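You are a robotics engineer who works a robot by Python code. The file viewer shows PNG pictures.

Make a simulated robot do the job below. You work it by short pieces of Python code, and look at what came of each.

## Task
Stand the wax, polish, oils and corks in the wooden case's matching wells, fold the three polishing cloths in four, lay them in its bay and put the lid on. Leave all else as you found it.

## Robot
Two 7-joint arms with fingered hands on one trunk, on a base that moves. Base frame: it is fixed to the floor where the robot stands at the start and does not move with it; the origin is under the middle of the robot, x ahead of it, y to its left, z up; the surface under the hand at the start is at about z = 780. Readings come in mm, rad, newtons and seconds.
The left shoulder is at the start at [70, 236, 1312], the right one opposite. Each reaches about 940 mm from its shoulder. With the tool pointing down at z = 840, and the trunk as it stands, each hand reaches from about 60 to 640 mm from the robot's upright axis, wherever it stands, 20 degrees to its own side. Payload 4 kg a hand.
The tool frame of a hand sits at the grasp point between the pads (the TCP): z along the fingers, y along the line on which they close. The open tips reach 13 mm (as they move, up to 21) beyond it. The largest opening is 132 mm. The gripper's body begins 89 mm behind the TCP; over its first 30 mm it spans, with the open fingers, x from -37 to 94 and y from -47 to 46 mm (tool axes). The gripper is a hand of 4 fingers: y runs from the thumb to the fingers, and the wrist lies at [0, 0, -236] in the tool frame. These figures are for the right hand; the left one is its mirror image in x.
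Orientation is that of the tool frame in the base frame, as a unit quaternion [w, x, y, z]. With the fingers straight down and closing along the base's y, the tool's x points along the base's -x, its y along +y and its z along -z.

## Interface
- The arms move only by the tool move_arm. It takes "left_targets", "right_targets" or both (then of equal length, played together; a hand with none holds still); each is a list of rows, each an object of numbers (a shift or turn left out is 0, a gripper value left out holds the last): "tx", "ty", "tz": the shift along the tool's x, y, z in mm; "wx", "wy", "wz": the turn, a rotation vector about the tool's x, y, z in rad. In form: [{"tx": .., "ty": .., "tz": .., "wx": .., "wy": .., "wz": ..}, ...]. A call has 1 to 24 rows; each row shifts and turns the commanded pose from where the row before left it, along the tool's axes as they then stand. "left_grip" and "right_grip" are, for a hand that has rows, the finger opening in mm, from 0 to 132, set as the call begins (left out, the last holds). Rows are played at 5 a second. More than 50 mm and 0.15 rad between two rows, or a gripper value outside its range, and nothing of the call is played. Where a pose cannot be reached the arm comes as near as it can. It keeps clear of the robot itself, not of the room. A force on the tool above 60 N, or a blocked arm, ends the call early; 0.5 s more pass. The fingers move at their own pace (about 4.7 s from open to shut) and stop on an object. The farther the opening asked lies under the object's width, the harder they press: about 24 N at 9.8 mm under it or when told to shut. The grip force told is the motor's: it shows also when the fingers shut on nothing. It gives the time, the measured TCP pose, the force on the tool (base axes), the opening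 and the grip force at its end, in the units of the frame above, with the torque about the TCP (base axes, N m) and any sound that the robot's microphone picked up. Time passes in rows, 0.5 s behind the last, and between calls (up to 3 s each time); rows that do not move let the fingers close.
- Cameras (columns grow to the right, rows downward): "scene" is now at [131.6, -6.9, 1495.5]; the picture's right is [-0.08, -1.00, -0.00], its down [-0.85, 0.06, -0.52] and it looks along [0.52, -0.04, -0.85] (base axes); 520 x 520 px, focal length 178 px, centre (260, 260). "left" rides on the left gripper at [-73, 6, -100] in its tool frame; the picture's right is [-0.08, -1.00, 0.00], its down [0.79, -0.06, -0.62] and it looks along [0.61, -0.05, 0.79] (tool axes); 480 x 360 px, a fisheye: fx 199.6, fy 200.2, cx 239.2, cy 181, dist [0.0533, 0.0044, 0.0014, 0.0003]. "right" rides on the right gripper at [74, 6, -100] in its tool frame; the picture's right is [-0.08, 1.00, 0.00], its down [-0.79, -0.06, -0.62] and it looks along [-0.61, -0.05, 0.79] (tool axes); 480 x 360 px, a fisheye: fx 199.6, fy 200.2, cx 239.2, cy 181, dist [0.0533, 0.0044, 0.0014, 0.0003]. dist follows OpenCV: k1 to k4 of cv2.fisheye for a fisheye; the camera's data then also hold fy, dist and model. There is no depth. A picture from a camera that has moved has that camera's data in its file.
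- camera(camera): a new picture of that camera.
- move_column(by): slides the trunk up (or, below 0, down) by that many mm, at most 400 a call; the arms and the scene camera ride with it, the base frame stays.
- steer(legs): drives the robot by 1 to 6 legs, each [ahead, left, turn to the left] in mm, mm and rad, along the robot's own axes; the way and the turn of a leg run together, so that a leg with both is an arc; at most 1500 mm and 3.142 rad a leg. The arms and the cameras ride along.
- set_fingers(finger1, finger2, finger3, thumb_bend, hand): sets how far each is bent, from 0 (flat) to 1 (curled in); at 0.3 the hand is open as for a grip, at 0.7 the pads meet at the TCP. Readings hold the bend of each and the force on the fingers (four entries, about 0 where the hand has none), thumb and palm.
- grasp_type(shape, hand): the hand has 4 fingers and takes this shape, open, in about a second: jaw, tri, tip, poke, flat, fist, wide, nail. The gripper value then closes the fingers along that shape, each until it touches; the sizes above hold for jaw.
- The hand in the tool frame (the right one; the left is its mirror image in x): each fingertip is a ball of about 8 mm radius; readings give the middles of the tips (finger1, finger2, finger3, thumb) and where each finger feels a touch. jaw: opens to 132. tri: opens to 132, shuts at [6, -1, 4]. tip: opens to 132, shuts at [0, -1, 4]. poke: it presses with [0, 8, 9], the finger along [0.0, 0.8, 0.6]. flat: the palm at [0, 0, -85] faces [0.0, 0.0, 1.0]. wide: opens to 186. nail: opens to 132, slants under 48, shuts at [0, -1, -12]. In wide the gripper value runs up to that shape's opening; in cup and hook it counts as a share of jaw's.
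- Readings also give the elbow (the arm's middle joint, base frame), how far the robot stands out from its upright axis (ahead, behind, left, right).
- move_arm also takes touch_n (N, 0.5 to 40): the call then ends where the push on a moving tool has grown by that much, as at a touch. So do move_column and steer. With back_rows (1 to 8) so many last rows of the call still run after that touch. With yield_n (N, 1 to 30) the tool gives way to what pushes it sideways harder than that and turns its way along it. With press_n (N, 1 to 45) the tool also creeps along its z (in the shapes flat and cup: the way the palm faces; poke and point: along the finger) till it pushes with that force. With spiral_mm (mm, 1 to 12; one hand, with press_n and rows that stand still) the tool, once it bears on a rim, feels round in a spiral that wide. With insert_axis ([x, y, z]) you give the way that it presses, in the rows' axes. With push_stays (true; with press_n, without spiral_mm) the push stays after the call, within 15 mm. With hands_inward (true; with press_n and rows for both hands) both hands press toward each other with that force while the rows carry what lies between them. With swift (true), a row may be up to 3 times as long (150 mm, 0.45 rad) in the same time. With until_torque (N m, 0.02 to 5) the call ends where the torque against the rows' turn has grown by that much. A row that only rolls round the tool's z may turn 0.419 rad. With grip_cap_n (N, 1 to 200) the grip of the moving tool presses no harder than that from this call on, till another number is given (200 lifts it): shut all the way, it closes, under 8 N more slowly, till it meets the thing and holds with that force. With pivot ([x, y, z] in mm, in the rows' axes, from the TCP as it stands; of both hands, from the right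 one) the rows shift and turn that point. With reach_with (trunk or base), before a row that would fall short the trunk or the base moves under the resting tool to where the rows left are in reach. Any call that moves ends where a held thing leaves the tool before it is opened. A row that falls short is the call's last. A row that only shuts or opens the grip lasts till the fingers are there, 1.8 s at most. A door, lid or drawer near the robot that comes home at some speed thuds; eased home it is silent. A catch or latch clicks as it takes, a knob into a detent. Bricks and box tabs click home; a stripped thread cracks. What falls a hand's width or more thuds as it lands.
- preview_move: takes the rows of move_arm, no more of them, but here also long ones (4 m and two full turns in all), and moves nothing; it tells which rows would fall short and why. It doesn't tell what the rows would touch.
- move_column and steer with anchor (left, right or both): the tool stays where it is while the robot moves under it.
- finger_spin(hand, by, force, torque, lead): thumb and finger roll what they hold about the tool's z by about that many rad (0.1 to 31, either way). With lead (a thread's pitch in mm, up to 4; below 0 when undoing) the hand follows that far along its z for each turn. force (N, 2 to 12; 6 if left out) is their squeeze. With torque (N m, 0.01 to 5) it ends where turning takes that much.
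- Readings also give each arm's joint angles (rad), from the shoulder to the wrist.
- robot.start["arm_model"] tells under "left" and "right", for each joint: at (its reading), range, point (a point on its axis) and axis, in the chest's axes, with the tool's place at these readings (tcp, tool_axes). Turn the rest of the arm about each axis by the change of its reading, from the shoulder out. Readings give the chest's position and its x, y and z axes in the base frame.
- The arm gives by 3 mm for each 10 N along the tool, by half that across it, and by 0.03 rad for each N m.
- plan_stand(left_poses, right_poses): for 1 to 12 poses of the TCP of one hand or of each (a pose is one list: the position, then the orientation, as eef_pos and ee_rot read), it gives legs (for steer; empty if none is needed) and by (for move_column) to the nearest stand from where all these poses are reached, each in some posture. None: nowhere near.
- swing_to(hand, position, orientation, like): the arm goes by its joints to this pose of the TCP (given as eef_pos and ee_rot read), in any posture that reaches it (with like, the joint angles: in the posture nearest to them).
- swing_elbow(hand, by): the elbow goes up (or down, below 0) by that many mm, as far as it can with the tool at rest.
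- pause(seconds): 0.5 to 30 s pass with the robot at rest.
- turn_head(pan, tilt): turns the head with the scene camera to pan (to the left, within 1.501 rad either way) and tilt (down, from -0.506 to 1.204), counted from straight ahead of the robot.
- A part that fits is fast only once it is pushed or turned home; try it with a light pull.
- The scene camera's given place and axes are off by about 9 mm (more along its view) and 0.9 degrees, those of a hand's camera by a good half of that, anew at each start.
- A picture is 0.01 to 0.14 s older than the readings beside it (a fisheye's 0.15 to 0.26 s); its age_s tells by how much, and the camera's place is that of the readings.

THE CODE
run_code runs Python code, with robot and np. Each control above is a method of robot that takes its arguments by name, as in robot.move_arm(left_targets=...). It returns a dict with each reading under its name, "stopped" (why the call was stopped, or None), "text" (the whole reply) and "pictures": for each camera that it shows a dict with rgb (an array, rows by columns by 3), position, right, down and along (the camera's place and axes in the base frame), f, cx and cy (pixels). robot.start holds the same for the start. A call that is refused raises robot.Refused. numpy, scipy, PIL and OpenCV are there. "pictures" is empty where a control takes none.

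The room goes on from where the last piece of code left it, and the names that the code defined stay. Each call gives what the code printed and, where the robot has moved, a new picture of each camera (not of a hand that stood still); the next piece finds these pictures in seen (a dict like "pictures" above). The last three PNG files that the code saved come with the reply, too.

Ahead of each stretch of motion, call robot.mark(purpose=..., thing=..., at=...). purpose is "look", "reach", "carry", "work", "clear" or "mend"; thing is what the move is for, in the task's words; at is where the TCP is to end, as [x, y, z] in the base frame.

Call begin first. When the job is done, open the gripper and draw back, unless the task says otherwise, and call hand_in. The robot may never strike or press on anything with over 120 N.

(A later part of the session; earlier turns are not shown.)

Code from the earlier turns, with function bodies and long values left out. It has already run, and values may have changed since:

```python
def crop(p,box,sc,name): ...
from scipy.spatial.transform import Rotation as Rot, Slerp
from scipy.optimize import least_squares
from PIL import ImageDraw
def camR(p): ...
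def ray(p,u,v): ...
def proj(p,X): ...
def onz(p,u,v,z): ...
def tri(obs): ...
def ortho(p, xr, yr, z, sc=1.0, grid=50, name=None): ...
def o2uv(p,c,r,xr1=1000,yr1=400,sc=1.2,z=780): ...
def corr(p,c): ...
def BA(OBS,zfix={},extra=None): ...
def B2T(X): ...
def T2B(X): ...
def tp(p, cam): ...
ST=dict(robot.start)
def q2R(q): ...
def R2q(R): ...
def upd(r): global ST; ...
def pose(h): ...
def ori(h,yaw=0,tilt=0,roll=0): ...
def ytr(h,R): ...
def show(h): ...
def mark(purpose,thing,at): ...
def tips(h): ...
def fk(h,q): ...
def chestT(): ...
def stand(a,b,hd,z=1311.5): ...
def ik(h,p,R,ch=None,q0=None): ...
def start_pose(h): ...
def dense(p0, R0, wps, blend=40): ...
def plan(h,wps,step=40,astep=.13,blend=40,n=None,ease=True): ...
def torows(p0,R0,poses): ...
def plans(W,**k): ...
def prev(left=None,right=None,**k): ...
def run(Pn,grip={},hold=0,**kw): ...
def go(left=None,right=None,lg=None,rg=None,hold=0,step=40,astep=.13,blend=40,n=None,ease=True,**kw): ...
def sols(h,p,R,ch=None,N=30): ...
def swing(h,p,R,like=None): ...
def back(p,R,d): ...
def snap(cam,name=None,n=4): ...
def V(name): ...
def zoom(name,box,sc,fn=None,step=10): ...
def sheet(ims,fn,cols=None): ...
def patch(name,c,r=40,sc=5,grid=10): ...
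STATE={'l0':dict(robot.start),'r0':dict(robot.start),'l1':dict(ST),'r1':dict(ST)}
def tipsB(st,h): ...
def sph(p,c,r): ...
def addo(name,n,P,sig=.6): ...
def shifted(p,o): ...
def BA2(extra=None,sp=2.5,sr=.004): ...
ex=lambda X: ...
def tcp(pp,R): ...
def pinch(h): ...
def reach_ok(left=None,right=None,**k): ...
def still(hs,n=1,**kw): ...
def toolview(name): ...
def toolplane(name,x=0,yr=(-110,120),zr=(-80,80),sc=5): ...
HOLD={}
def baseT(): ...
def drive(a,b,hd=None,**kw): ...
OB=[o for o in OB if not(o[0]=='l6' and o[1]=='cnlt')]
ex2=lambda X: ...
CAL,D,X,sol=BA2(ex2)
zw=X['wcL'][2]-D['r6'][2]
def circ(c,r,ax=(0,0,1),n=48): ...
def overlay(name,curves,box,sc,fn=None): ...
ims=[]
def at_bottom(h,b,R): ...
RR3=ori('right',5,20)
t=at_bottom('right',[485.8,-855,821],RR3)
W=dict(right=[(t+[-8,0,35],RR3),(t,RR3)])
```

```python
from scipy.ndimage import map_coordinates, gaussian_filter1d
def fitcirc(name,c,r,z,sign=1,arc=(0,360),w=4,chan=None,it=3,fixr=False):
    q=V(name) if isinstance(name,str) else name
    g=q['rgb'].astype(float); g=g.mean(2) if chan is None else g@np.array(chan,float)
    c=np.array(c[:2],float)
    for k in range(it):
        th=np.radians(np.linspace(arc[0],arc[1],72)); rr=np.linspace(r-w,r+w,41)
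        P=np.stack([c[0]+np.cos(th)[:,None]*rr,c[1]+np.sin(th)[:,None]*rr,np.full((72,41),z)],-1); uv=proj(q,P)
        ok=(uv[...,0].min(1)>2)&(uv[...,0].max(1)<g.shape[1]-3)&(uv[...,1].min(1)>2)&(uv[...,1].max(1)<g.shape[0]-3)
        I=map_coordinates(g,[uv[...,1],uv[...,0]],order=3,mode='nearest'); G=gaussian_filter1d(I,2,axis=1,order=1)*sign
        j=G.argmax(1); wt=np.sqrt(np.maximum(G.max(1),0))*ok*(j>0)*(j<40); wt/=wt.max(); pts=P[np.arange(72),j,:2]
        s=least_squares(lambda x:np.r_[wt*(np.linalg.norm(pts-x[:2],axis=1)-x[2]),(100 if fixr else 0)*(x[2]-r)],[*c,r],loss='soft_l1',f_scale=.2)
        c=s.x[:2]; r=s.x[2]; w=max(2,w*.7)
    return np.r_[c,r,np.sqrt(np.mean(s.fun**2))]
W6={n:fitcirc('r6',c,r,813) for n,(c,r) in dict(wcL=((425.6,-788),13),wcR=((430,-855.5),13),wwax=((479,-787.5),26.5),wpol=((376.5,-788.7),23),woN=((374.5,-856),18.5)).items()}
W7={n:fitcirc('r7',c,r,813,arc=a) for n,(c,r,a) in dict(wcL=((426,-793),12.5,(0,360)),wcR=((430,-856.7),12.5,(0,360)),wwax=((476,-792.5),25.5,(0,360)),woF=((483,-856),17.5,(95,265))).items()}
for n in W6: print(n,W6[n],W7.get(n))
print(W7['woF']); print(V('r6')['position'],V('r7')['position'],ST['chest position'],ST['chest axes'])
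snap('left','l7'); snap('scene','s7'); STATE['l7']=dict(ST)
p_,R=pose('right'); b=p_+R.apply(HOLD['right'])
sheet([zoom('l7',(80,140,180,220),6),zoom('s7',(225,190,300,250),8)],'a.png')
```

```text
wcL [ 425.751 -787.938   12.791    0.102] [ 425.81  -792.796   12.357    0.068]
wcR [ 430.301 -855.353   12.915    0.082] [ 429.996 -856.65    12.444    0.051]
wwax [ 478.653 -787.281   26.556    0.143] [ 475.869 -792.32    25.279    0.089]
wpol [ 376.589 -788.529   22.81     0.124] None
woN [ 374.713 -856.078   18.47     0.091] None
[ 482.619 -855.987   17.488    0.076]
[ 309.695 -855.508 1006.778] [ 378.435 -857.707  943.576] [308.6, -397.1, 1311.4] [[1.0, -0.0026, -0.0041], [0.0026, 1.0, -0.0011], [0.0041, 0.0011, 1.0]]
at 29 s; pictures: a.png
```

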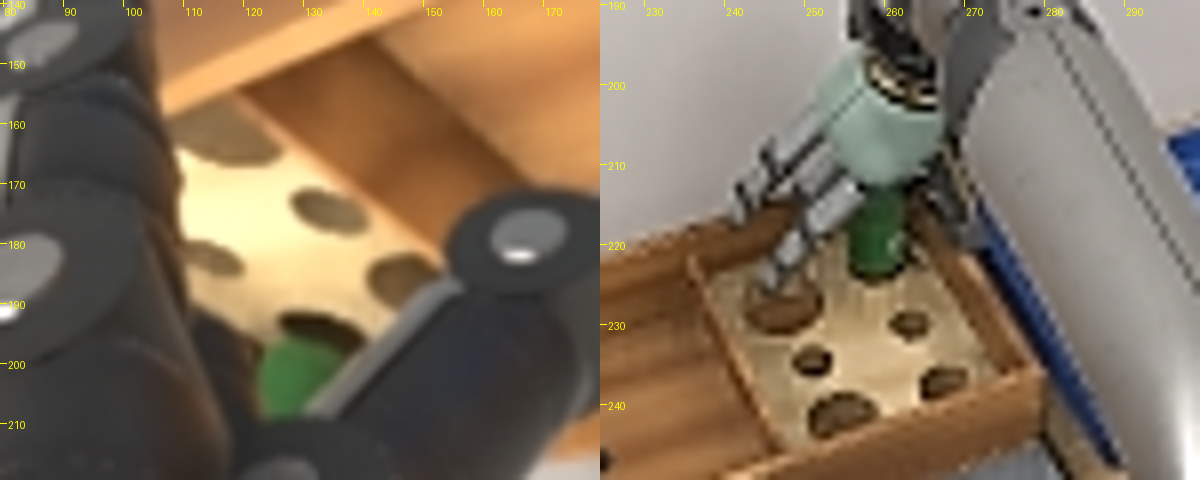

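```python
sheet([ortho(V('l7'),(400,560),(-940,-760),813.5,3.5,10),ortho(V('s7'),(400,560),(-940,-760),813.5,3.5,10)],'a.png')
print(V('l7')['position'],V('s7')['position'])
sheet([overlay('l7',[(circ(b,16.8),'red'),(circ([488,-855.3,813.5],18.4),'cyan'),(circ(b+[0,0,7],16.8),'yellow')],(105,170,160,220),11),overlay('s7',[(circ(b,16.8),'red'),(circ([488,-855.3,813.5],18.4),'cyan'),(circ(b+[0,0,7],16.8),'yellow')],(245,205,275,235),18)],'b.png')
```

```text
[ 239.486 -506.225  997.825] [-110.8   -611.283 1509.27 ]
at 29 s; pictures: a.png, b.png
```

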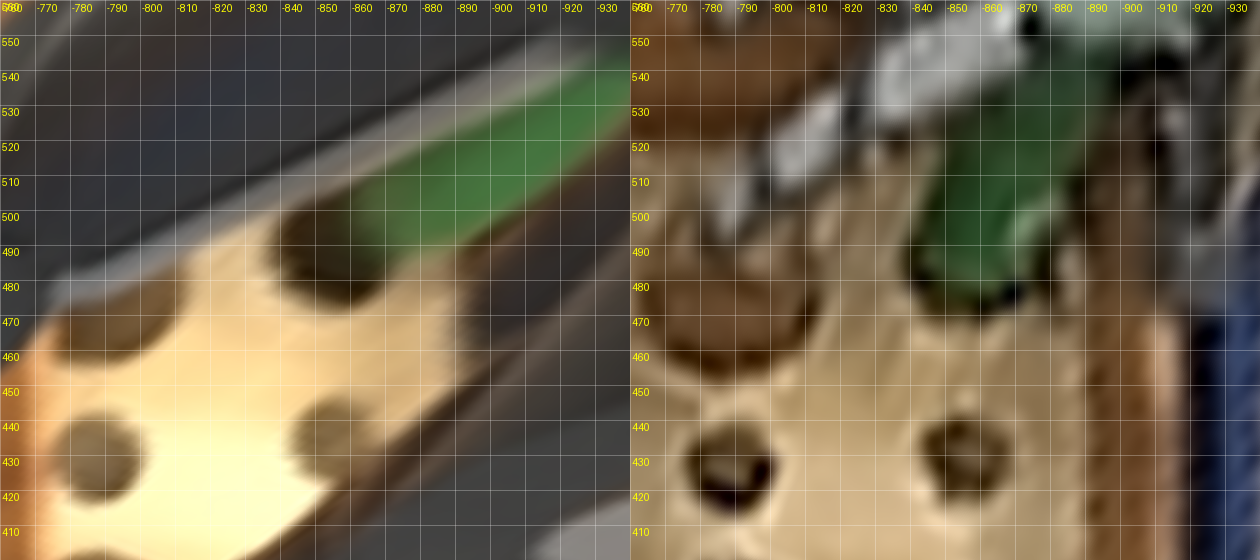

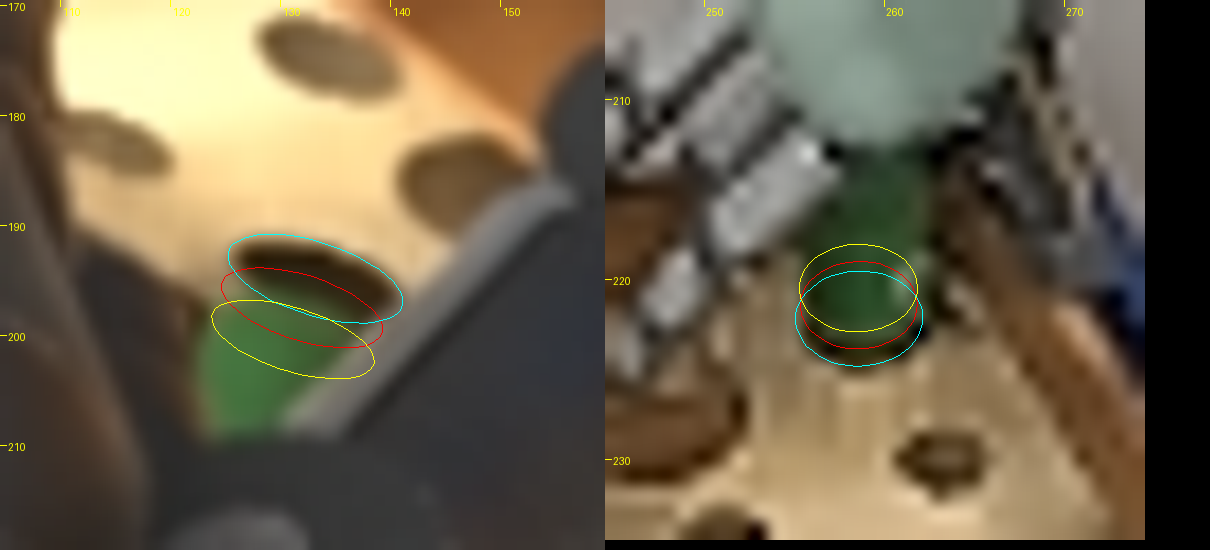

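```python
p0,R0=start_pose('right')
mark('carry','oil',p0+[-.4,-1.2,-20])
r=go(right=[(p0+[-.4,-1.2,-4],R0),(p0+[-.4,-1.2,-20],R0)],n=8,ease=False,blend=2,touch_n=2.5)
snap('right','r8'); STATE['r8']=dict(ST)
p_,R=pose('right'); b=p_+R.apply(HOLD['right']); print(b)
for n,(c,r_) in dict(wcL=((426,-793),12.5),wcR=((430,-856.7),12.5),wwax=((476,-792.5),25.5)).items(): print(n,fitcirc('r8',c,r_,813))
overlay('r8',[(circ(b,16.8),'red')],(170,40,330,215),5,'b.png')
```

```text
right pos [ 484.  -853.9  858. ] ytr [ 5.  20.   0.1] F [ 0.1  2.  -0.5] w 30.3 gf 10.3 elbow [  40. -835. 1093.] q [ 0.79 -0.19 -0.13  0.82 -0.1  -1.28 -1.66] stop stopped in row 8 (right hand): the force on the tool changed by as much as was asked; the commanded pose now lies on the row's line, as far along as the tool got
   err [0.6 0.3 6.3] 0.002
   right joints allow a turn about the tool's z of: [1.047, -3.84] | stopped in row 8 (right hand): the force on the tool changed by as much as was asked; the commanded pose now lies on the row's line, as far along as the tool got
[ 485.991 -855.807  807.312]
wcL [ 426.313 -789.226   12.958    0.095]
wcR [ 430.724 -856.132   13.073    0.066]
wwax [ 478.629 -788.697   26.463    0.163]
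at 31 s; pictures: scene, right, b.png
```

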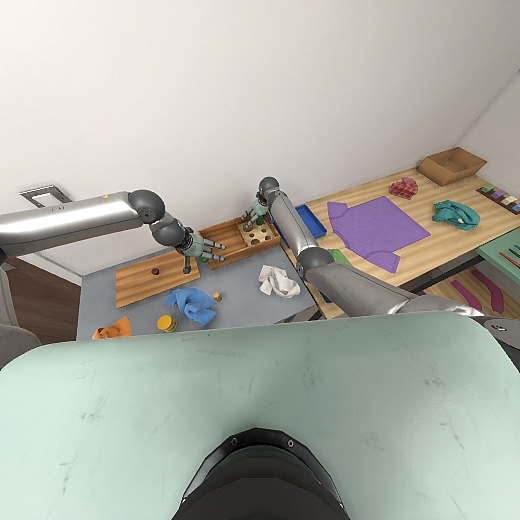

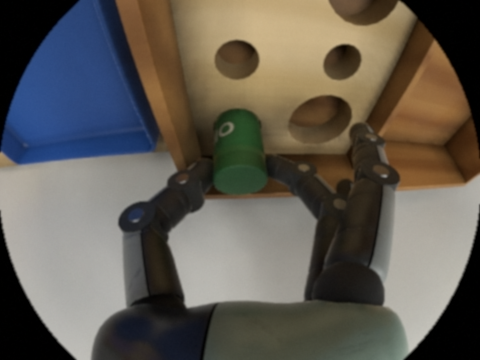

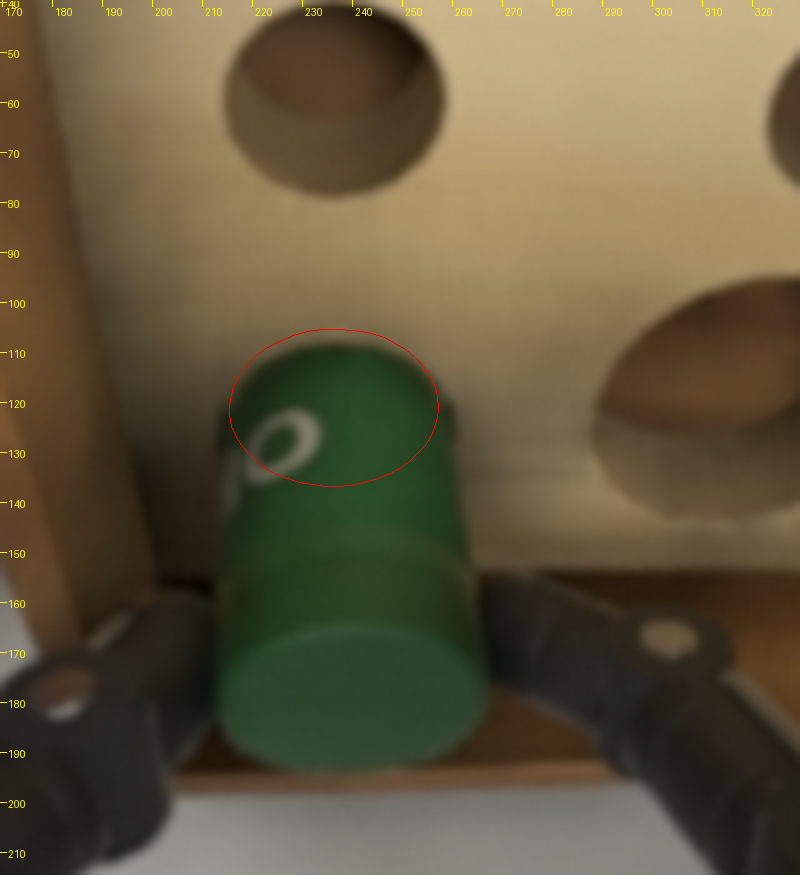

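```python
print(ST['right_finger forces'],ST.get('right_touch'),ST['right_wrist_torque'])
p0,R0=pose('right')
r=go(right=[(p0+[0,1.0,-1],R0),(p0+[0,1.0,-7],R0)],n=4,ease=False,blend=1,touch_n=3)
print(ST['right_finger forces'],ST.get('right_touch'),ST['right_wrist_torque'])
```

```text
[0.0, 10.1, 0.0, 0.0, 12.0, 0.1] [None, [0.4, 17.3, 4.7], None, [1.1, -20.0, 3.1]] [0.01, -0.01, 0.02]
right pos [ 483.7 -852.3  854.4] ytr [ 4.9 20.  -0. ] F [ 0.2  2.7 -0.3] w 30.4 gf 9.7 elbow [  41. -834. 1093.] q [ 0.79 -0.19 -0.14  0.81 -0.1  -1.27 -1.66] stop stopped in row 4 (right hand): the force on the tool changed by as much as was asked; the commanded pose now lies on the row's line, as far along as the tool got
   err [-0.2  0.5  3.4] 0.003
   right joints allow a turn about the tool's z of: [1.047, -3.84] | stopped in row 4 (right hand): the force on the tool changed by as much as was asked; the commanded pose now lies on the row's line, as far along as the tool got
[0.0, 10.4, 0.1, 0.1, 13.2, 0.0] [None, [0.7, 17.9, 5.9], None, [0.8, -20.9, 3.7]] [-0.02, -0.03, 0.01]
at 32 s; pictures: scene, right
```

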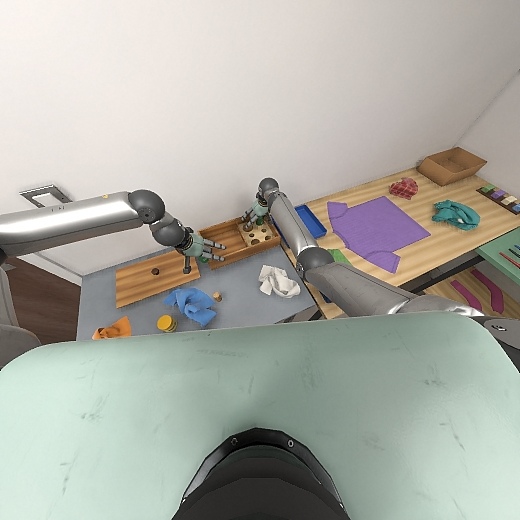

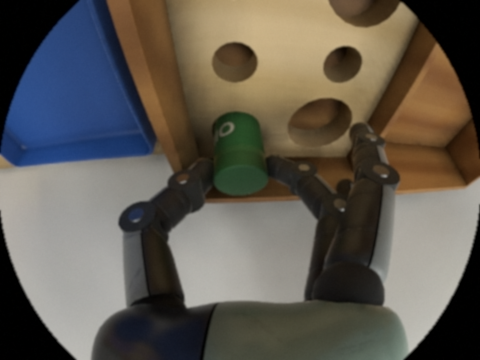

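```python
p0,R0=pose('right')
mark('clear','oil',p0+[-30,0,80])
r=run({'right':[(p0+[0,1.2,1.5],R0),(p0+[0,2,3],R0),(p0+[0,2,4],R0)]},grip={'right':39})
print(ST['right_finger forces'],ST.get('right_touch'))
```

```text
right pos [ 484.1 -851.3  858.7] ytr [ 5.  20.1  0.2] F [-0.   0.9 -0.1] w 36.6 gf 0.1 elbow [  41. -834. 1093.] q [ 0.78 -0.19 -0.14  0.83 -0.1  -1.28 -1.66] stop None
   err [ 0.3 -1.   0.3] 0.005
   right joints allow a turn about the tool's z of: [1.047, -3.84]
[0.0, 0.0, 0.1, 0.0, 0.7, 0.0] [None, None, None, [1.9, -36.8, 4.5]]
at 33 s; pictures: scene, right
```

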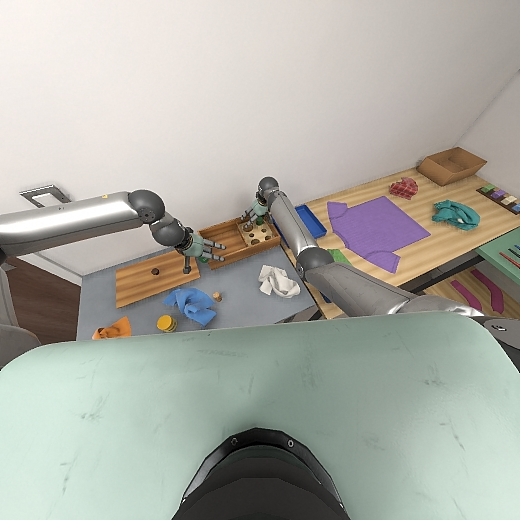

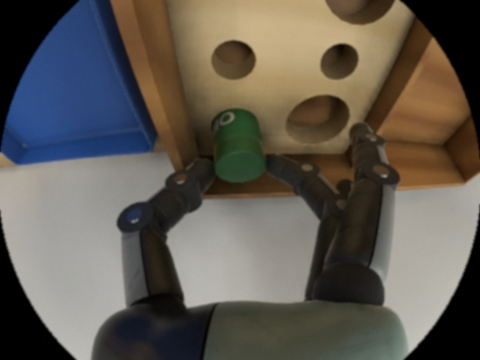

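```python
pr,Rr0=start_pose('right'); pl,Rl0=start_pose('left')
RL3=ori('left',-35,20); RR4=ori('right',10,20)
t=at_bottom('left',[377,-855.5,824],RL3)
W=dict(right=[(pr+[-5,3,60],Rr0),(np.array([330,-900,960]),Rr0),(np.array([130,-920,960]),RR4)])
if reach_ok(**W):
    mark('clear','oil',[130,-920,960]); go(**W,rg=50)
    W=dict(left=[(t+[-10,10,55],RL3),(t,RL3)])
    if reach_ok(**W):
        mark('carry','oil',t+[0,0,-20]); go(**W,hold=1)
        snap('left','l9'); STATE['l9']=dict(ST)
        p_,R=pose('left'); b=p_+R.apply(HOLD['left']); print(b)
        ortho(V('l9'),(320,540),(-910,-740),813,4,10,'a.png')
        overlay('l9',[(circ(b,16.8),'red'),(circ([b[0],b[1],813],18.4),'cyan')],(170,40,330,215),5,'b.png')
```

```text
right pos [ 129.7 -922.   959.5] ytr [ 9.8 20.3  0.1] F [-0.2  0.4  0. ] w 50.4 gf 0.1 elbow [ -163. -1155.  1262.] q [ 1.26  1.12 -1.42  2.33 -1.28 -0.4   0.61] stop None
   err [-0.3 -2.  -0.5] 0.007
   right joints allow a turn about the tool's z of: [2.443, -3.491]
left pos [ 376.  -855.7  875.4] ytr [-34.9  20.4   0.1] F [-0.3  0.9 -0.4] w 29.6 gf 9.3 elbow [ 225. -522. 1240.] q [ 1.38 -0.04 -1.72  0.99 -1.07 -0.32  0.7 ] stop None
   err [ 0.8 -0.1  0.3] 0.007
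   left joints allow a turn about the tool's z of: [4.363, -4.189]
[ 378.139 -855.631  824.312]
at 42 s; pictures: scene, right, left, a.png, b.png
```

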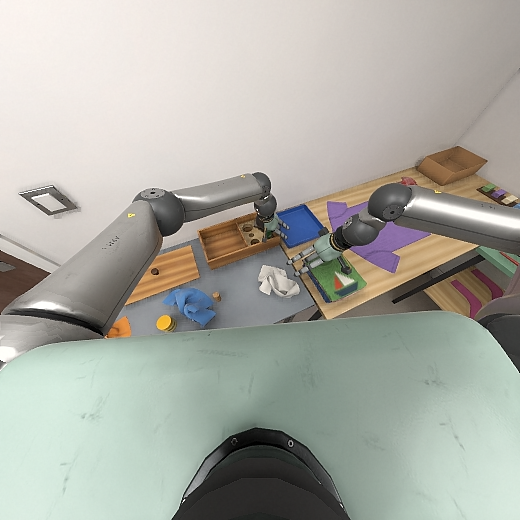

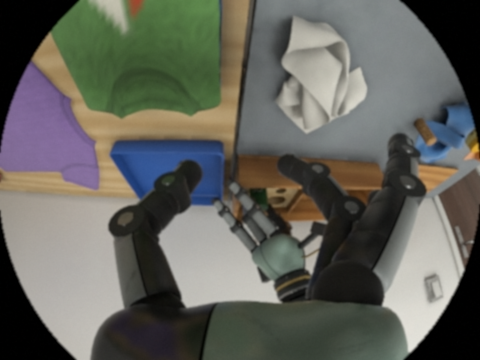

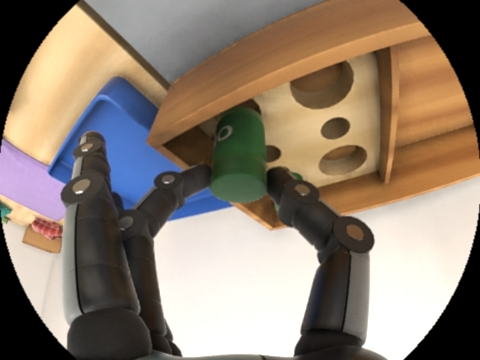

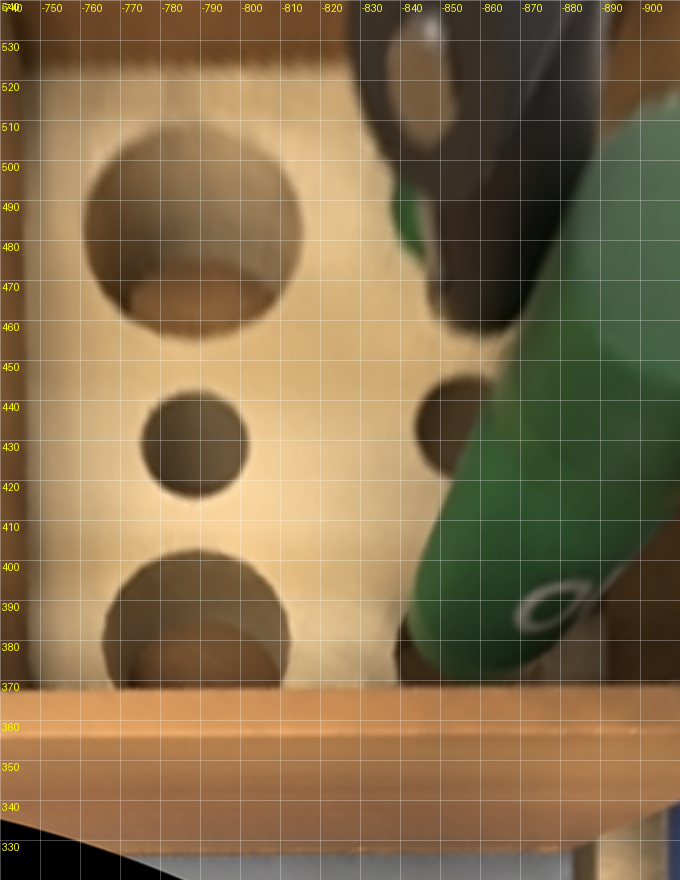

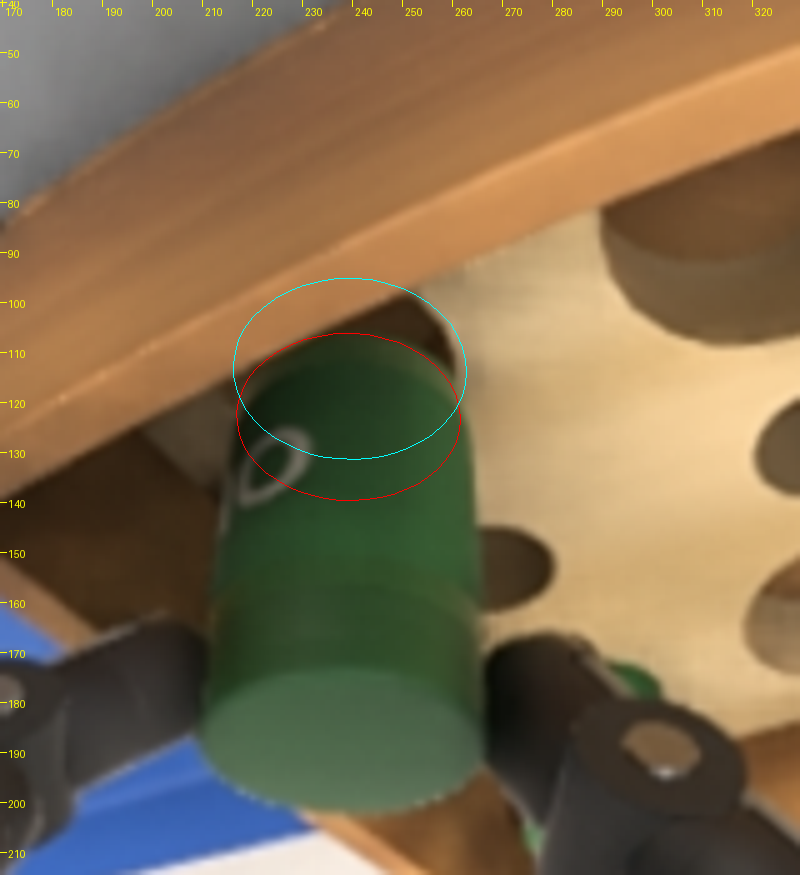

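```python
LAY=dict(wcL=(425.75,-787.94,12.9),wcR=(430.3,-855.35,12.9),wwax=(478.65,-787.28,26.5),wpol=(376.6,-788.53,22.8),woN=(374.7,-856.08,18.45),woF=(485.9,-854.6,18.45))
def platefit(name,use,off=(0,0),z0=813,fixz=False):
    q=V(name); o=q['position']; m={}
    for n,arc in use.items():
        m[n]=fitcirc(name,np.array(LAY[n][:2])+off,LAY[n][2],z0,arc=arc,fixr=(arc[1]-arc[0])<200); print('  ',n,m[n])
    def place(x,n):
        c=np.array(LAY[n][:2])-[428,-821]; return Rot.from_euler('z',x[3]).apply([*c,0])+[428+x[0],-821+x[1],x[2]]
    def f(x):
        r=[]
        for n in m:
            P=place(x,n); Pz=o+(P-o)*(z0-o[2])/(P[2]-o[2]); r+=list((Pz[:2]-m[n][:2])/.3)
        return np.r_[r,(x[2]-z0)/(.01 if fixz else 2),x[3]/.01]
    s=least_squares(f,[*off,z0,0]); print('plate',s.x,np.abs(s.fun).max())
    return {n:place(s.x,n) for n in LAY}
WL=platefit('l9',dict(wcL=(0,360),wwax=(0,360),wpol=(-105,105),wcR=(20,160)),(3,-1)); print(WL)
```

```text
wcL [ 428.917 -788.607   13.357    0.099]
   wwax [ 482.291 -788.178   27.205    0.216]
   wpol [ 379.175 -789.043   23.442    0.128]
   wcR [ 432.968 -856.512   12.9      0.159]
plate [  1.755  -0.781 814.06   -0.005] 0.5297591805967841
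{'wcL': array([ 427.659, -788.71 ,  814.06 ]), 'wcR': array([ 431.894, -856.141,  814.06 ]), 'wwax': array([ 480.562, -788.297,  814.06 ]), 'wpol': array([ 378.507, -789.071,  814.06 ]), 'woN': array([ 376.292, -856.611,  814.06 ]), 'woF': array([ 487.497, -855.65 ,  814.06 ])}
at 42 s; pictures: none, as the robot has not moved
```

```python
def insert(h,well,depth=10,tn=3):
    p_,R=pose(h); b=p_+R.apply(HOLD[h]); p0,R0=start_pose(h); d=np.array(well)-b
    r=go(**{h:[(p0+[d[0],d[1],d[2]+4],R0),(p0+d-[0,0,depth],R0)]},step=4,ease=False,blend=2,touch_n=tn)
    p_,R=pose(h); b=p_+R.apply(HOLD[h]); print('bottom',b,'depth',well[2]-b[2],ST[h+'_finger forces'],ST.get(h+'_touch'),ST[h+'_wrist_torque']); return r
insert('left',WL['woN'],11);
```

```text
left pos [ 374.2 -856.3  854.2] ytr [-34.9  20.4   0.1] F [-0.7  0.4 -0.1] w 29.6 gf 9.5 elbow [ 220. -527. 1232.] q [ 1.36 -0.06 -1.77  0.96 -1.02 -0.31  0.69] stop None
   err [0.9 0.4 0.4] 0.007
   left joints allow a turn about the tool's z of: [4.189, -4.189]
bottom [ 376.367 -856.198  803.112] depth 10.947888942821237 [0.1, 9.8, 0.1, 0.0, 9.3, 0.0] [None, [-0.2, 15.8, 4.4], None, [-0.1, -17.6, 4.0]] [-0.12, -0.08, -0.03]
at 43 s; pictures: scene, left
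```

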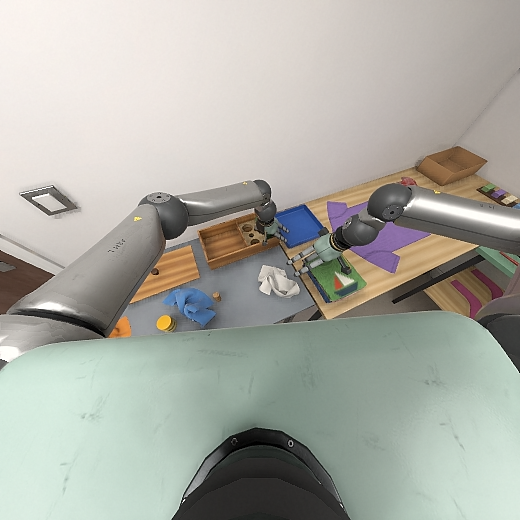

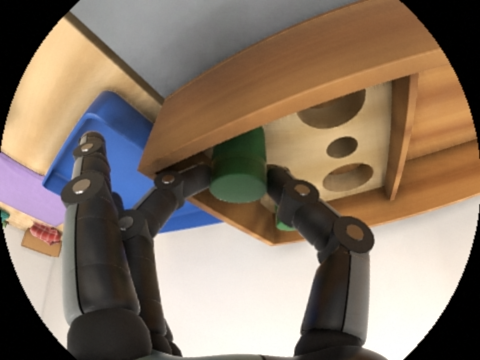

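```python
pl,Rl0=start_pose('left'); pr,Rr0=start_pose('right')
RLw=ori('left',-20,20); RRc=ori('right',-10,20)
gw=tcp([160,-338,826.5],RLw); gc=tcp([185,-543,826],RRc)
mark('clear','oil',pl+[0,0,60])
run({'left':[(pl+[0,0,.5],Rl0),(pl+[0,0,1],Rl0)]},grip={'left':40})
pl,Rl0=start_pose('left')
W=dict(left=[(pl+[-5,5,75],Rl0),(np.array([200,-430,930]),RLw),(back(gw,RLw,60),RLw)],right=[(np.array([130,-850,950]),Rr0),(back(gc,RRc,70)+[0,-25,0],RRc)])
if reach_ok(**W):
    mark('reach','wax',gw); go(**W,rg=46,hold=1)
    snap('left','l10'); snap('right','r10'); STATE['l10']=STATE['r10']=dict(ST)
    sheet([patch('l10',(160,-338,835.5),50,5),patch('r10',(185,-543,835),50,5)],'a.png')
```

```text
left pos [ 374.2 -856.2  855. ] ytr [-34.9  20.4   0.1] F [0.  0.6 0.2] w 39.7 gf 0.0 elbow [ 220. -527. 1232.] q [ 1.36 -0.06 -1.77  0.96 -1.02 -0.31  0.7 ] stop None
   err [0.8 0.5 0.2] 0.007
   left joints allow a turn about the tool's z of: [4.189, -4.189]
PREVIEW: left hand would fall short: row 13, 14, 15, 16, 17 (row 13: joint 4, 5 at its end (1 is at the shoulder); short by 11.0 mm and 0.017 rad; the last pose is in reach with the trunk moved by 50.0 mm; with reach_with the robot looks for a place from which the rows are in reach)
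left fingertips at the last pose, as now bent (base frame): [[542.0, -156.0, 889.0], [571.0, -83.0, 881.0], [585.0, -158.0, 904.0], [572.0, -27.0, 882.0]]
right fingertips at the last pose, as now bent (base frame): [[622.0, -173.0, 900.0], [660.0, -238.0, 892.0], [665.0, -167.0, 915.0], [669.0, -305.0, 893.0]]
at 45 s; pictures: scene, left
```

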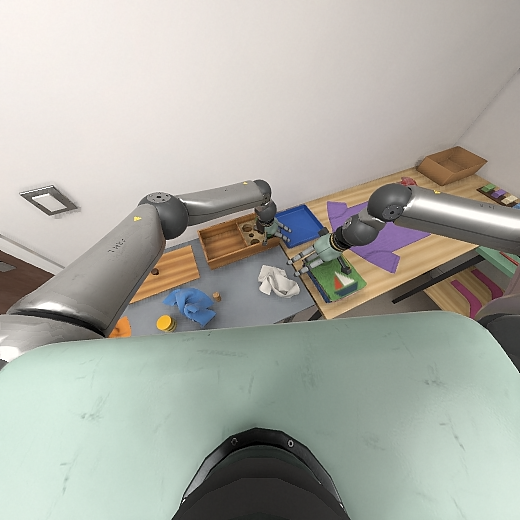

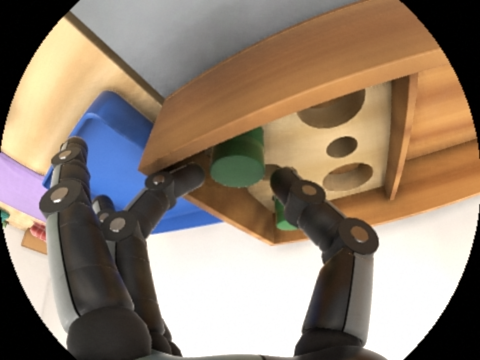

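```python
for yaw in [-35,-50,-65,-80]:
    RLw=ori('left',yaw,20); gw=tcp([160,-338,826.5],RLw)
    print(yaw,reach_ok(left=[(pl+[-5,5,75],Rl0),(np.array([220,-400,920]),RLw),(back(gw,RLw,50),RLw),(gw,RLw)]))
```

```text
-35 True
-50 True
-65 True
-80 True
at 45 s; pictures: scene
```

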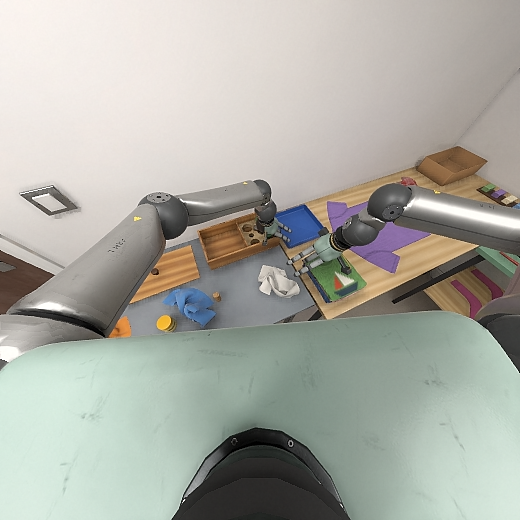

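```python
RLw=ori('left',-55,20); gw=tcp([160,-338,826.5],RLw)
W=dict(left=[(pl+[-5,5,80],Rl0),(np.array([220,-400,925]),RLw),(back(gw,RLw,50),RLw)],right=[(np.array([130,-850,950]),Rr0),(back(gc,RRc,60),RRc)])
if reach_ok(**W):
    mark('reach','wax',gw); go(**W,lg=72,rg=46,hold=1)
    snap('left','l10'); snap('right','r10'); STATE['l10']=STATE['r10']=dict(ST)
    sheet([patch('l10',(160,-338,835.5),50,5),patch('r10',(185,-543,835),50,5)],'a.png')
```

```text
left pos [ 148.1 -322.9  877.3] ytr [-54.8  20.    0. ] F [0.  0.6 0.1] w 71.7 gf 0.0 elbow [ -34.  -26. 1326.] q [ 1.18  1.84 -1.95  2.45 -0.57 -0.39 -0.37] stop None
   err [-0.4  0.4 -0.4] 0.003
right pos [ 162.4 -539.3  886.8] ytr [-9.7 19.9  0.1] F [-0.2 -0.  -0.2] w 46.7 gf 0.0 elbow [ 114. -768. 1310.] q [ 1.61 -0.38 -2.    1.76 -1.26 -0.37  2.  ] stop None
   err [-1.1 -1.1  0.2] 0.007
   left joints allow a turn about the tool's z of: [2.618, -3.316] | right joints allow a turn about the tool's z of: [1.047, -4.887]
at 50 s; pictures: scene, right, left, a.png
```

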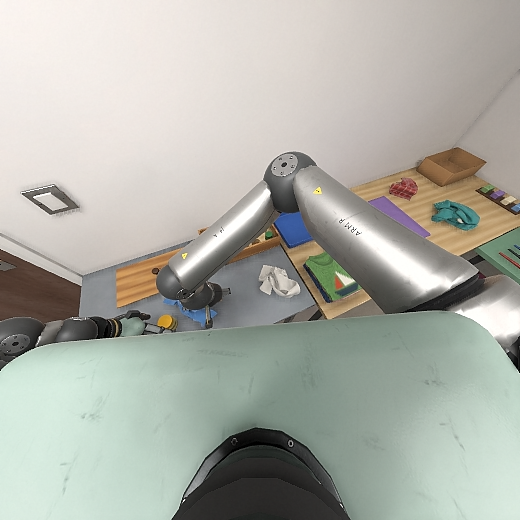

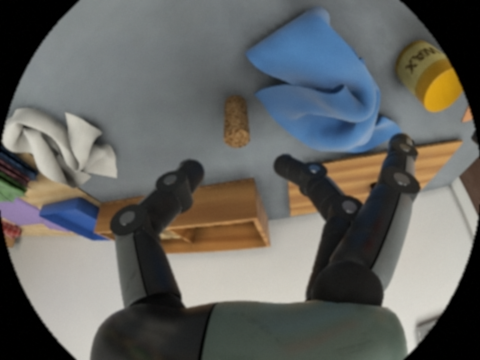

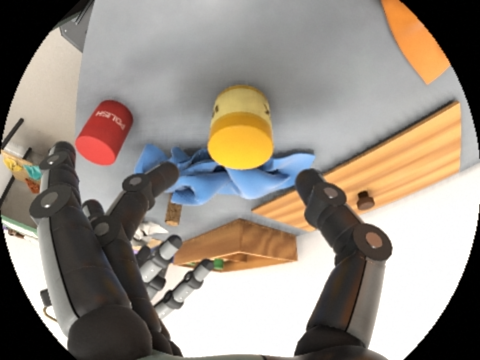

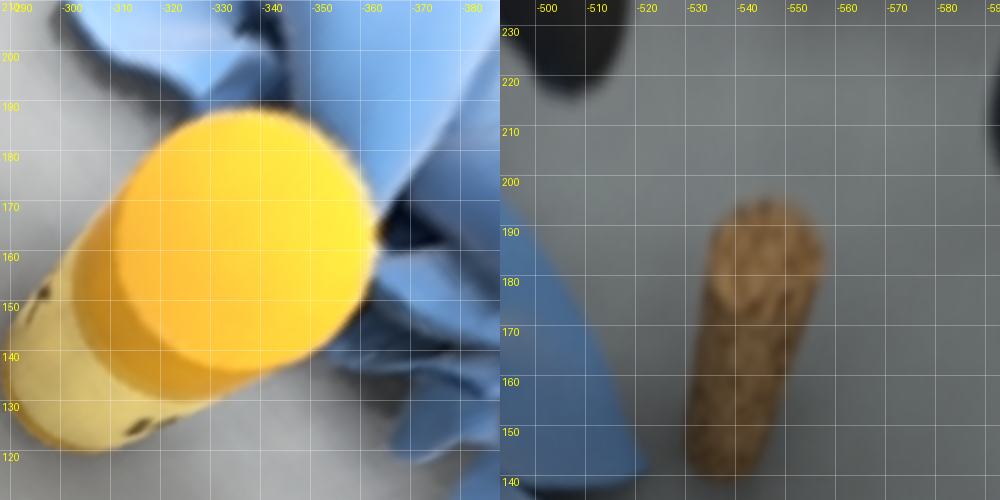

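```python
print(fitcirc('l10',(162,-337.5),26,835.5,sign=-1,chan=(1,1,-2),arc=(-130,30)))
sheet([patch('l10',(160,-338,780),50,5),patch('r10',(185,-543,780),50,5)],'a.png')
sheet([overlay('l10',[(circ((162,-337.5,835.5),26),'red'),(circ((162,-337.5,780),25.2),'cyan')],(195,75,290,180),6),overlay('r10',[(circ((183.7,-546.3,835),11.5),'red'),(circ((183.7,-546.3,780),11.5),'cyan')],(205,85,270,155),9)],'b.png')
```

```text
[ 162.055 -336.953   25.953    0.208]
at 50 s; pictures: a.png, b.png
```

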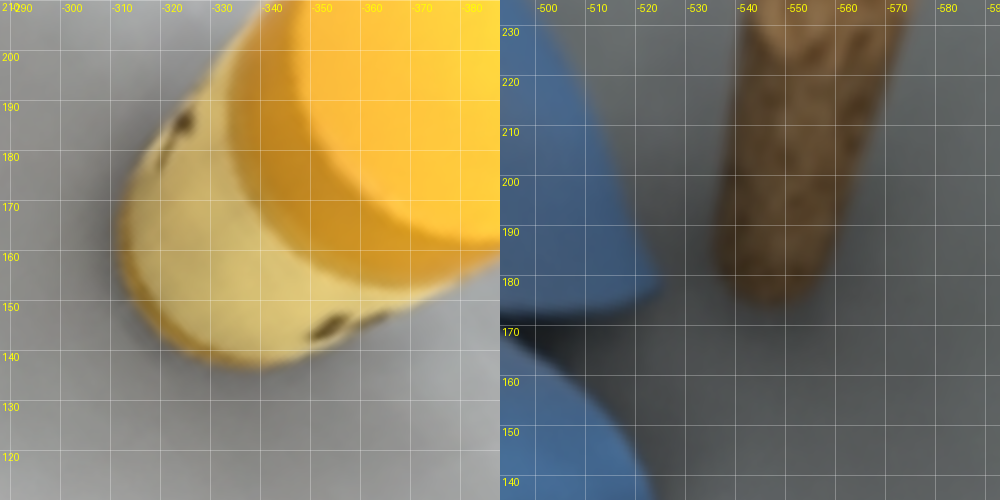

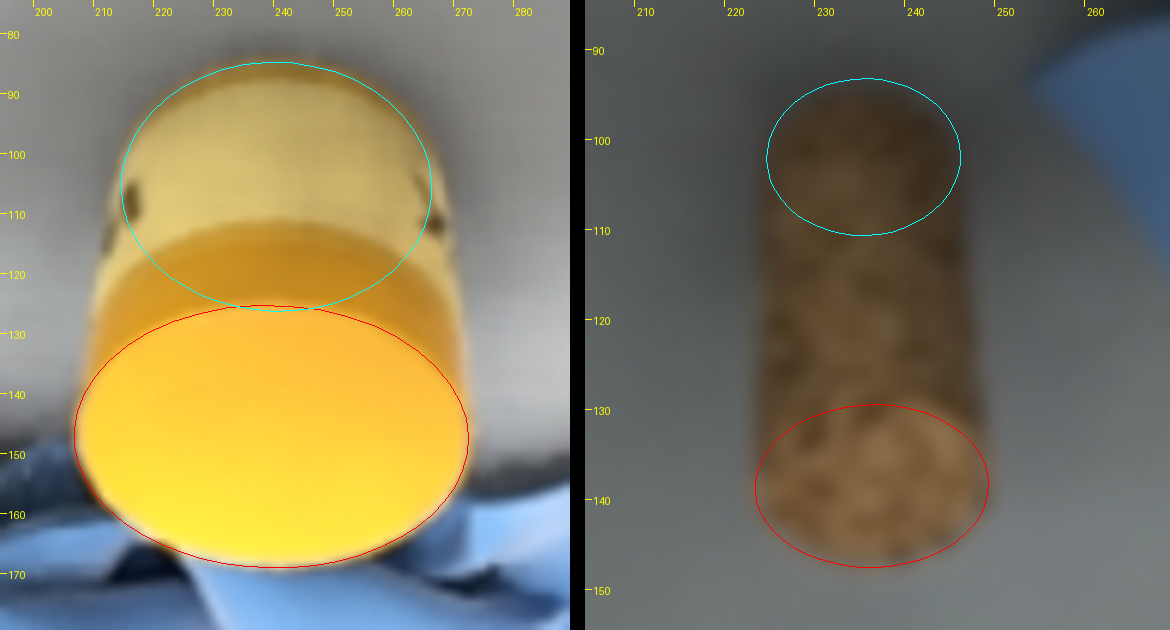

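```python
gw=tcp([162,-337.3,827],RLw); gc=tcp([184.5,-546.3,826.5],RRc)
W=dict(left=[(gw,RLw)],right=[(gc,RRc)])
if reach_ok(**W,n=4):
    mark('reach','wax and cork',gw); go(**W,n=4)
    print(pinch('left'),pinch('right'))
    if np.linalg.norm(pinch('left')-[162,-337.3,827])<2 and np.linalg.norm(pinch('right')-[184.5,-546.3,826.5])<2:
        still(['left','right'],1,grip={'left':42,'right':13},grip_cap_n=10)
        print(ST['left_fingertips'],ST['right_fingertips'],ST['left_finger forces'],ST['right_finger forces'])
```

```text
left pos [ 159.2 -336.5  829.9] ytr [-54.8  20.1   0.2] F [-0.2  0.7  0.3] w 71.7 gf 0.0 elbow [  17.  -37. 1302.] q [ 1.13  1.68 -2.05  2.33 -0.41 -0.44 -0.4 ] stop None
   err [-1.1  0.1 -1.3] 0.005
right pos [ 182.5 -546.2  830.3] ytr [-9.6 19.9 -0. ] F [-0.3  0.2 -0.1] w 46.7 gf 0.1 elbow [ 111. -780. 1257.] q [ 1.45 -0.35 -2.07  1.61 -1.2  -0.48  1.83] stop None
   err [-0.7 -1.2 -0.4] 0.006
   left joints allow a turn about the tool's z of: [2.618, -3.316] | right joints allow a turn about the tool's z of: [1.222, -4.887]
[ 160.871 -337.167  825.676] [ 183.847 -547.483  826.068]
left pos [ 159.9 -337.1  830. ] ytr [-55.   20.1   0.2] F [-0.   0.9  0.1] w 46.7 gf 10.6 elbow [  17.  -37. 1302.] q [ 1.13  1.67 -2.05  2.33 -0.41 -0.44 -0.4 ] stop None
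   err [-0.4 -0.4 -1.2] 0.004
right pos [ 182.3 -546.   830.5] ytr [-9.7 19.9  0.1] F [-0.3 -0.1 -0.2] w 21.2 gf 10.1 elbow [ 111. -780. 1258.] q [ 1.45 -0.35 -2.07  1.61 -1.2  -0.48  1.83] stop None
   err [-0.9 -1.  -0.2] 0.007
   left joints allow a turn about the tool's z of: [2.618, -3.316] | right joints allow a turn about the tool's z of: [1.222, -4.887]
[[-22.8, 87.7, -0.2], [1.1, 30.1, 4.4], [23.4, 85.0, 1.2], [0.3, -32.4, 3.1]] [[23.3, 93.6, -4.7], [0.2, 18.0, 5.0], [-23.1, 90.4, -3.4], [0.2, -18.5, 2.9]] [0.1, 9.5, 0.1, 0.0, 9.7, 0.0] [0.0, 8.4, 0.1, 0.1, 8.5, 0.1]
at 53 s; pictures: scene, right, left
```

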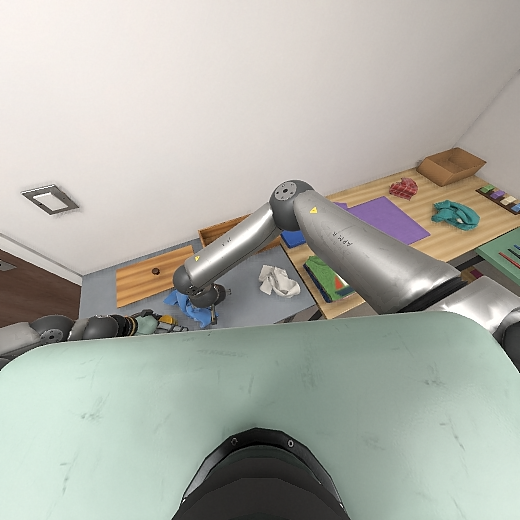

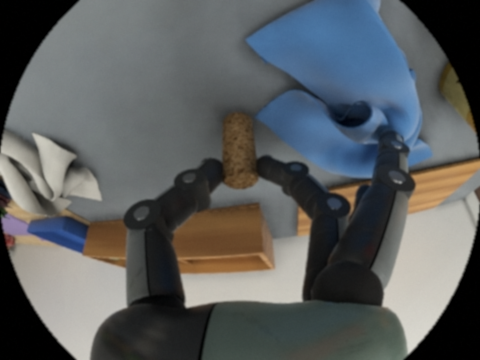

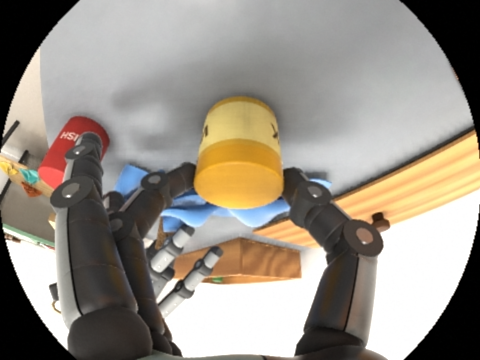

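```python
for h,c in [('left',(162,-337.3)),('right',(184.5,-546.3))]:
    p_,R=pose(h); v=R.inv().apply(np.r_[c,780.5]-p_); v[1]=np.mean(np.array(ST[h+'_fingertips'])[[1,3],1]); HOLD[h]=v
print(HOLD)
pl,Rl0=start_pose('left'); pr,Rr0=start_pose('right')
RR5=ori('right',5,20); t=at_bottom('right',[425.8,-788,822],RR5)
W=dict(left=[(pl+[0,0,60],Rl0),(np.array([270,-390,930]),ori('left',-35,20))],right=[(pr+[0,0,75],Rr0),(np.array([330,-730,940]),RR5),(t+[-5,0,55],RR5),(t,RR5)])
if reach_ok(**W):
    mark('carry','cork',t+[0,0,-20]); go(**W,hold=1)
    snap('left','l11'); snap('right','r11'); STATE['l11']=STATE['r11']=dict(ST)
    WR=platefit('r11',dict(wcR=(0,360),wpol=(0,360),wcL=(100,260))); print(WR)
    p_,R=pose('right'); b=p_+R.apply(HOLD['right']); print(b)
    p_,R=pose('left'); bl=p_+R.apply(HOLD['left'])
    sheet([overlay('r11',[(circ(b,11.5),'red'),(circ(b+[0,0,54],11.5),'red'),(circ(WR['wcL'],12.9),'cyan')],(200,85,280,200),7),overlay('l11',[(circ(bl,25.5),'red'),(circ(bl+[0,0,55],26),'red')],(185,85,295,215),6)],'b.png')
```

```text
{'left': array([-15.682,  -1.15 ,  46.976]), 'right': array([14.877, -0.25 , 47.789])}
left pos [ 269.6 -390.1  929.1] ytr [-35.2  19.9   0.1] F [-0.3  0.4 -1.4] w 46.6 gf 9.8 elbow [  90.  -67. 1294.] q [ 1.37  1.46 -1.7   2.35 -1.03 -0.43  0.47] stop None
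   err [-0.4 -0.1 -0.9] 0.004
right pos [ 423.  -788.9  872. ] ytr [ 4.9 20.2  0. ] F [-0.1  0.1 -0.2] w 21.2 gf 10.3 elbow [  96. -935. 1292.] q [ 1.56  0.1  -2.09  1.15 -0.81 -0.04  0.71] stop None
   err [-0.4 -0.9  0. ] 0.004
   left joints allow a turn about the tool's z of: [3.316, -2.443] | right joints allow a turn about the tool's z of: [4.712, -4.014]
   wcR [ 427.757 -860.322   12.752    0.097]
   wpol [ 375.542 -793.931   22.557    0.107]
   wcL [ 424.041 -793.677   12.9      0.059]
plate [ -0.684  -5.807 811.334  -0.009] 0.8597926238764881
{'wcL': array([ 425.35 , -793.729,  811.334]), 'wcR': array([ 429.32 , -861.175,  811.334]), 'wwax': array([ 478.254, -793.524,  811.334]), 'wpol': array([ 376.197, -793.896,  811.334]), 'woN': array([ 373.716, -861.427,  811.334]), 'woF': array([ 484.925, -860.903,  811.334])}
[ 425.623 -788.897  822.015]
at 57 s; pictures: scene, right, left, b.png
```

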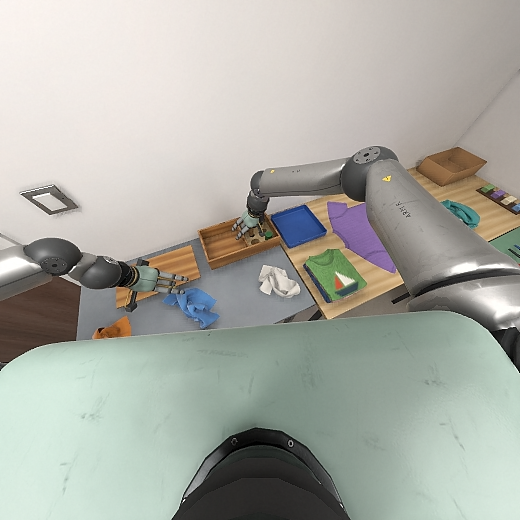

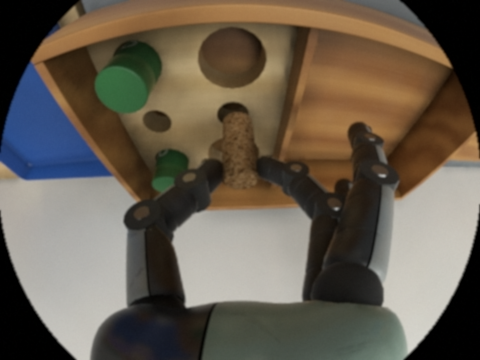

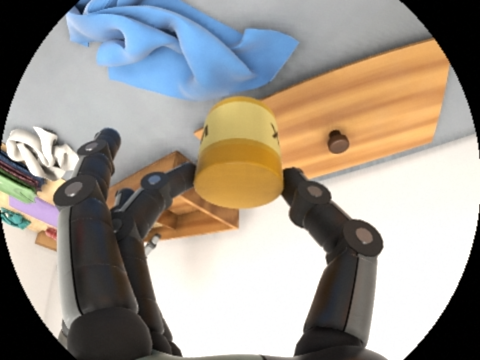

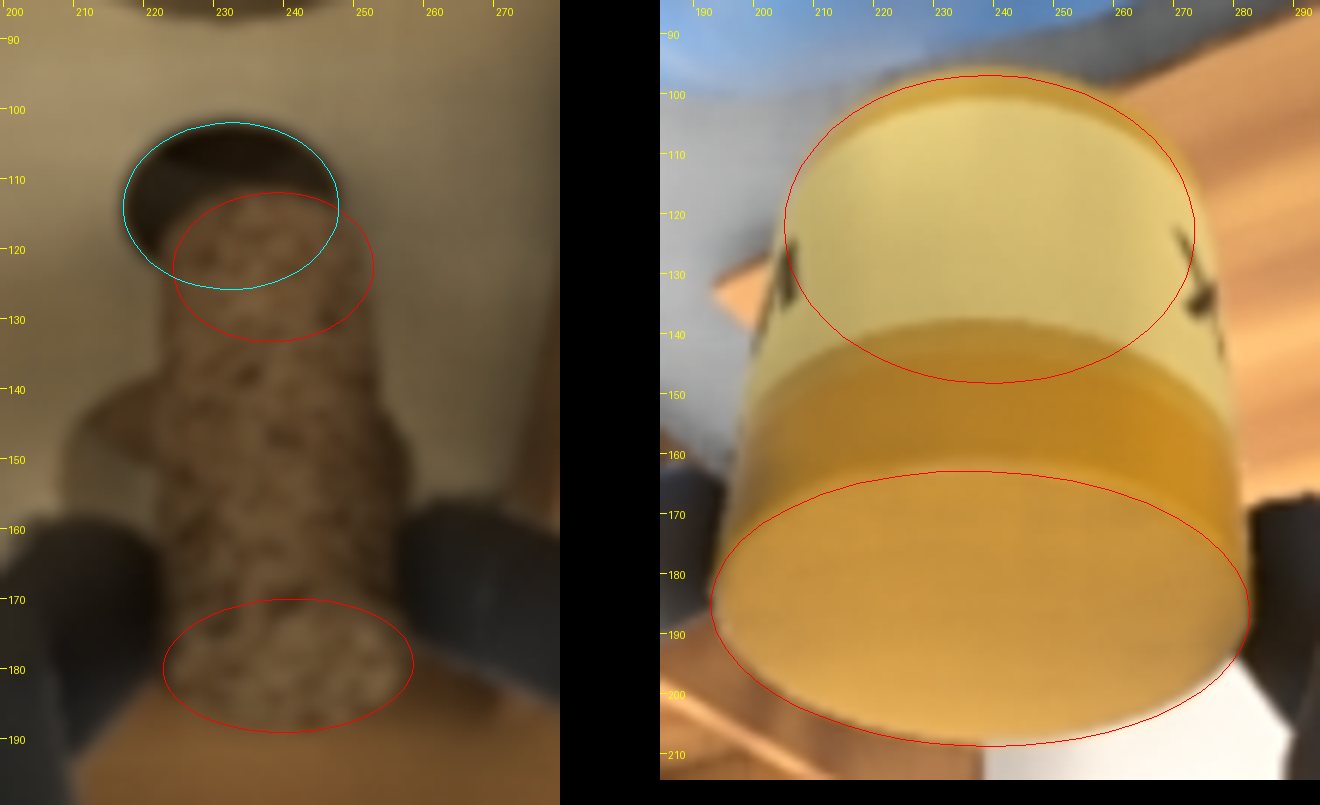

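```python
HOLD['right']=HOLD['right']+[.4,-1,0]
insert('right',WR['wcL'],12);
```

```text
right pos [ 423.3 -793.   849.6] ytr [ 4.9 20.2  0. ] F [-0.  -0.1 -0.1] w 21.2 gf 10.2 elbow [  96. -932. 1277.] q [ 1.52  0.09 -2.1   1.1  -0.78 -0.04  0.69] stop None
   err [-0.2 -1.2  0.1] 0.004
   right joints allow a turn about the tool's z of: [4.712, -4.014]
bottom [ 425.552 -794.005  799.476] depth 11.85808462448665 [0.0, 8.5, 0.0, 0.0, 8.5, 0.0] [None, [-0.4, 12.2, 5.3], None, [-0.2, -10.6, 3.2]] [0.01, 0.0, 0.01]
at 59 s; pictures: scene, right
```

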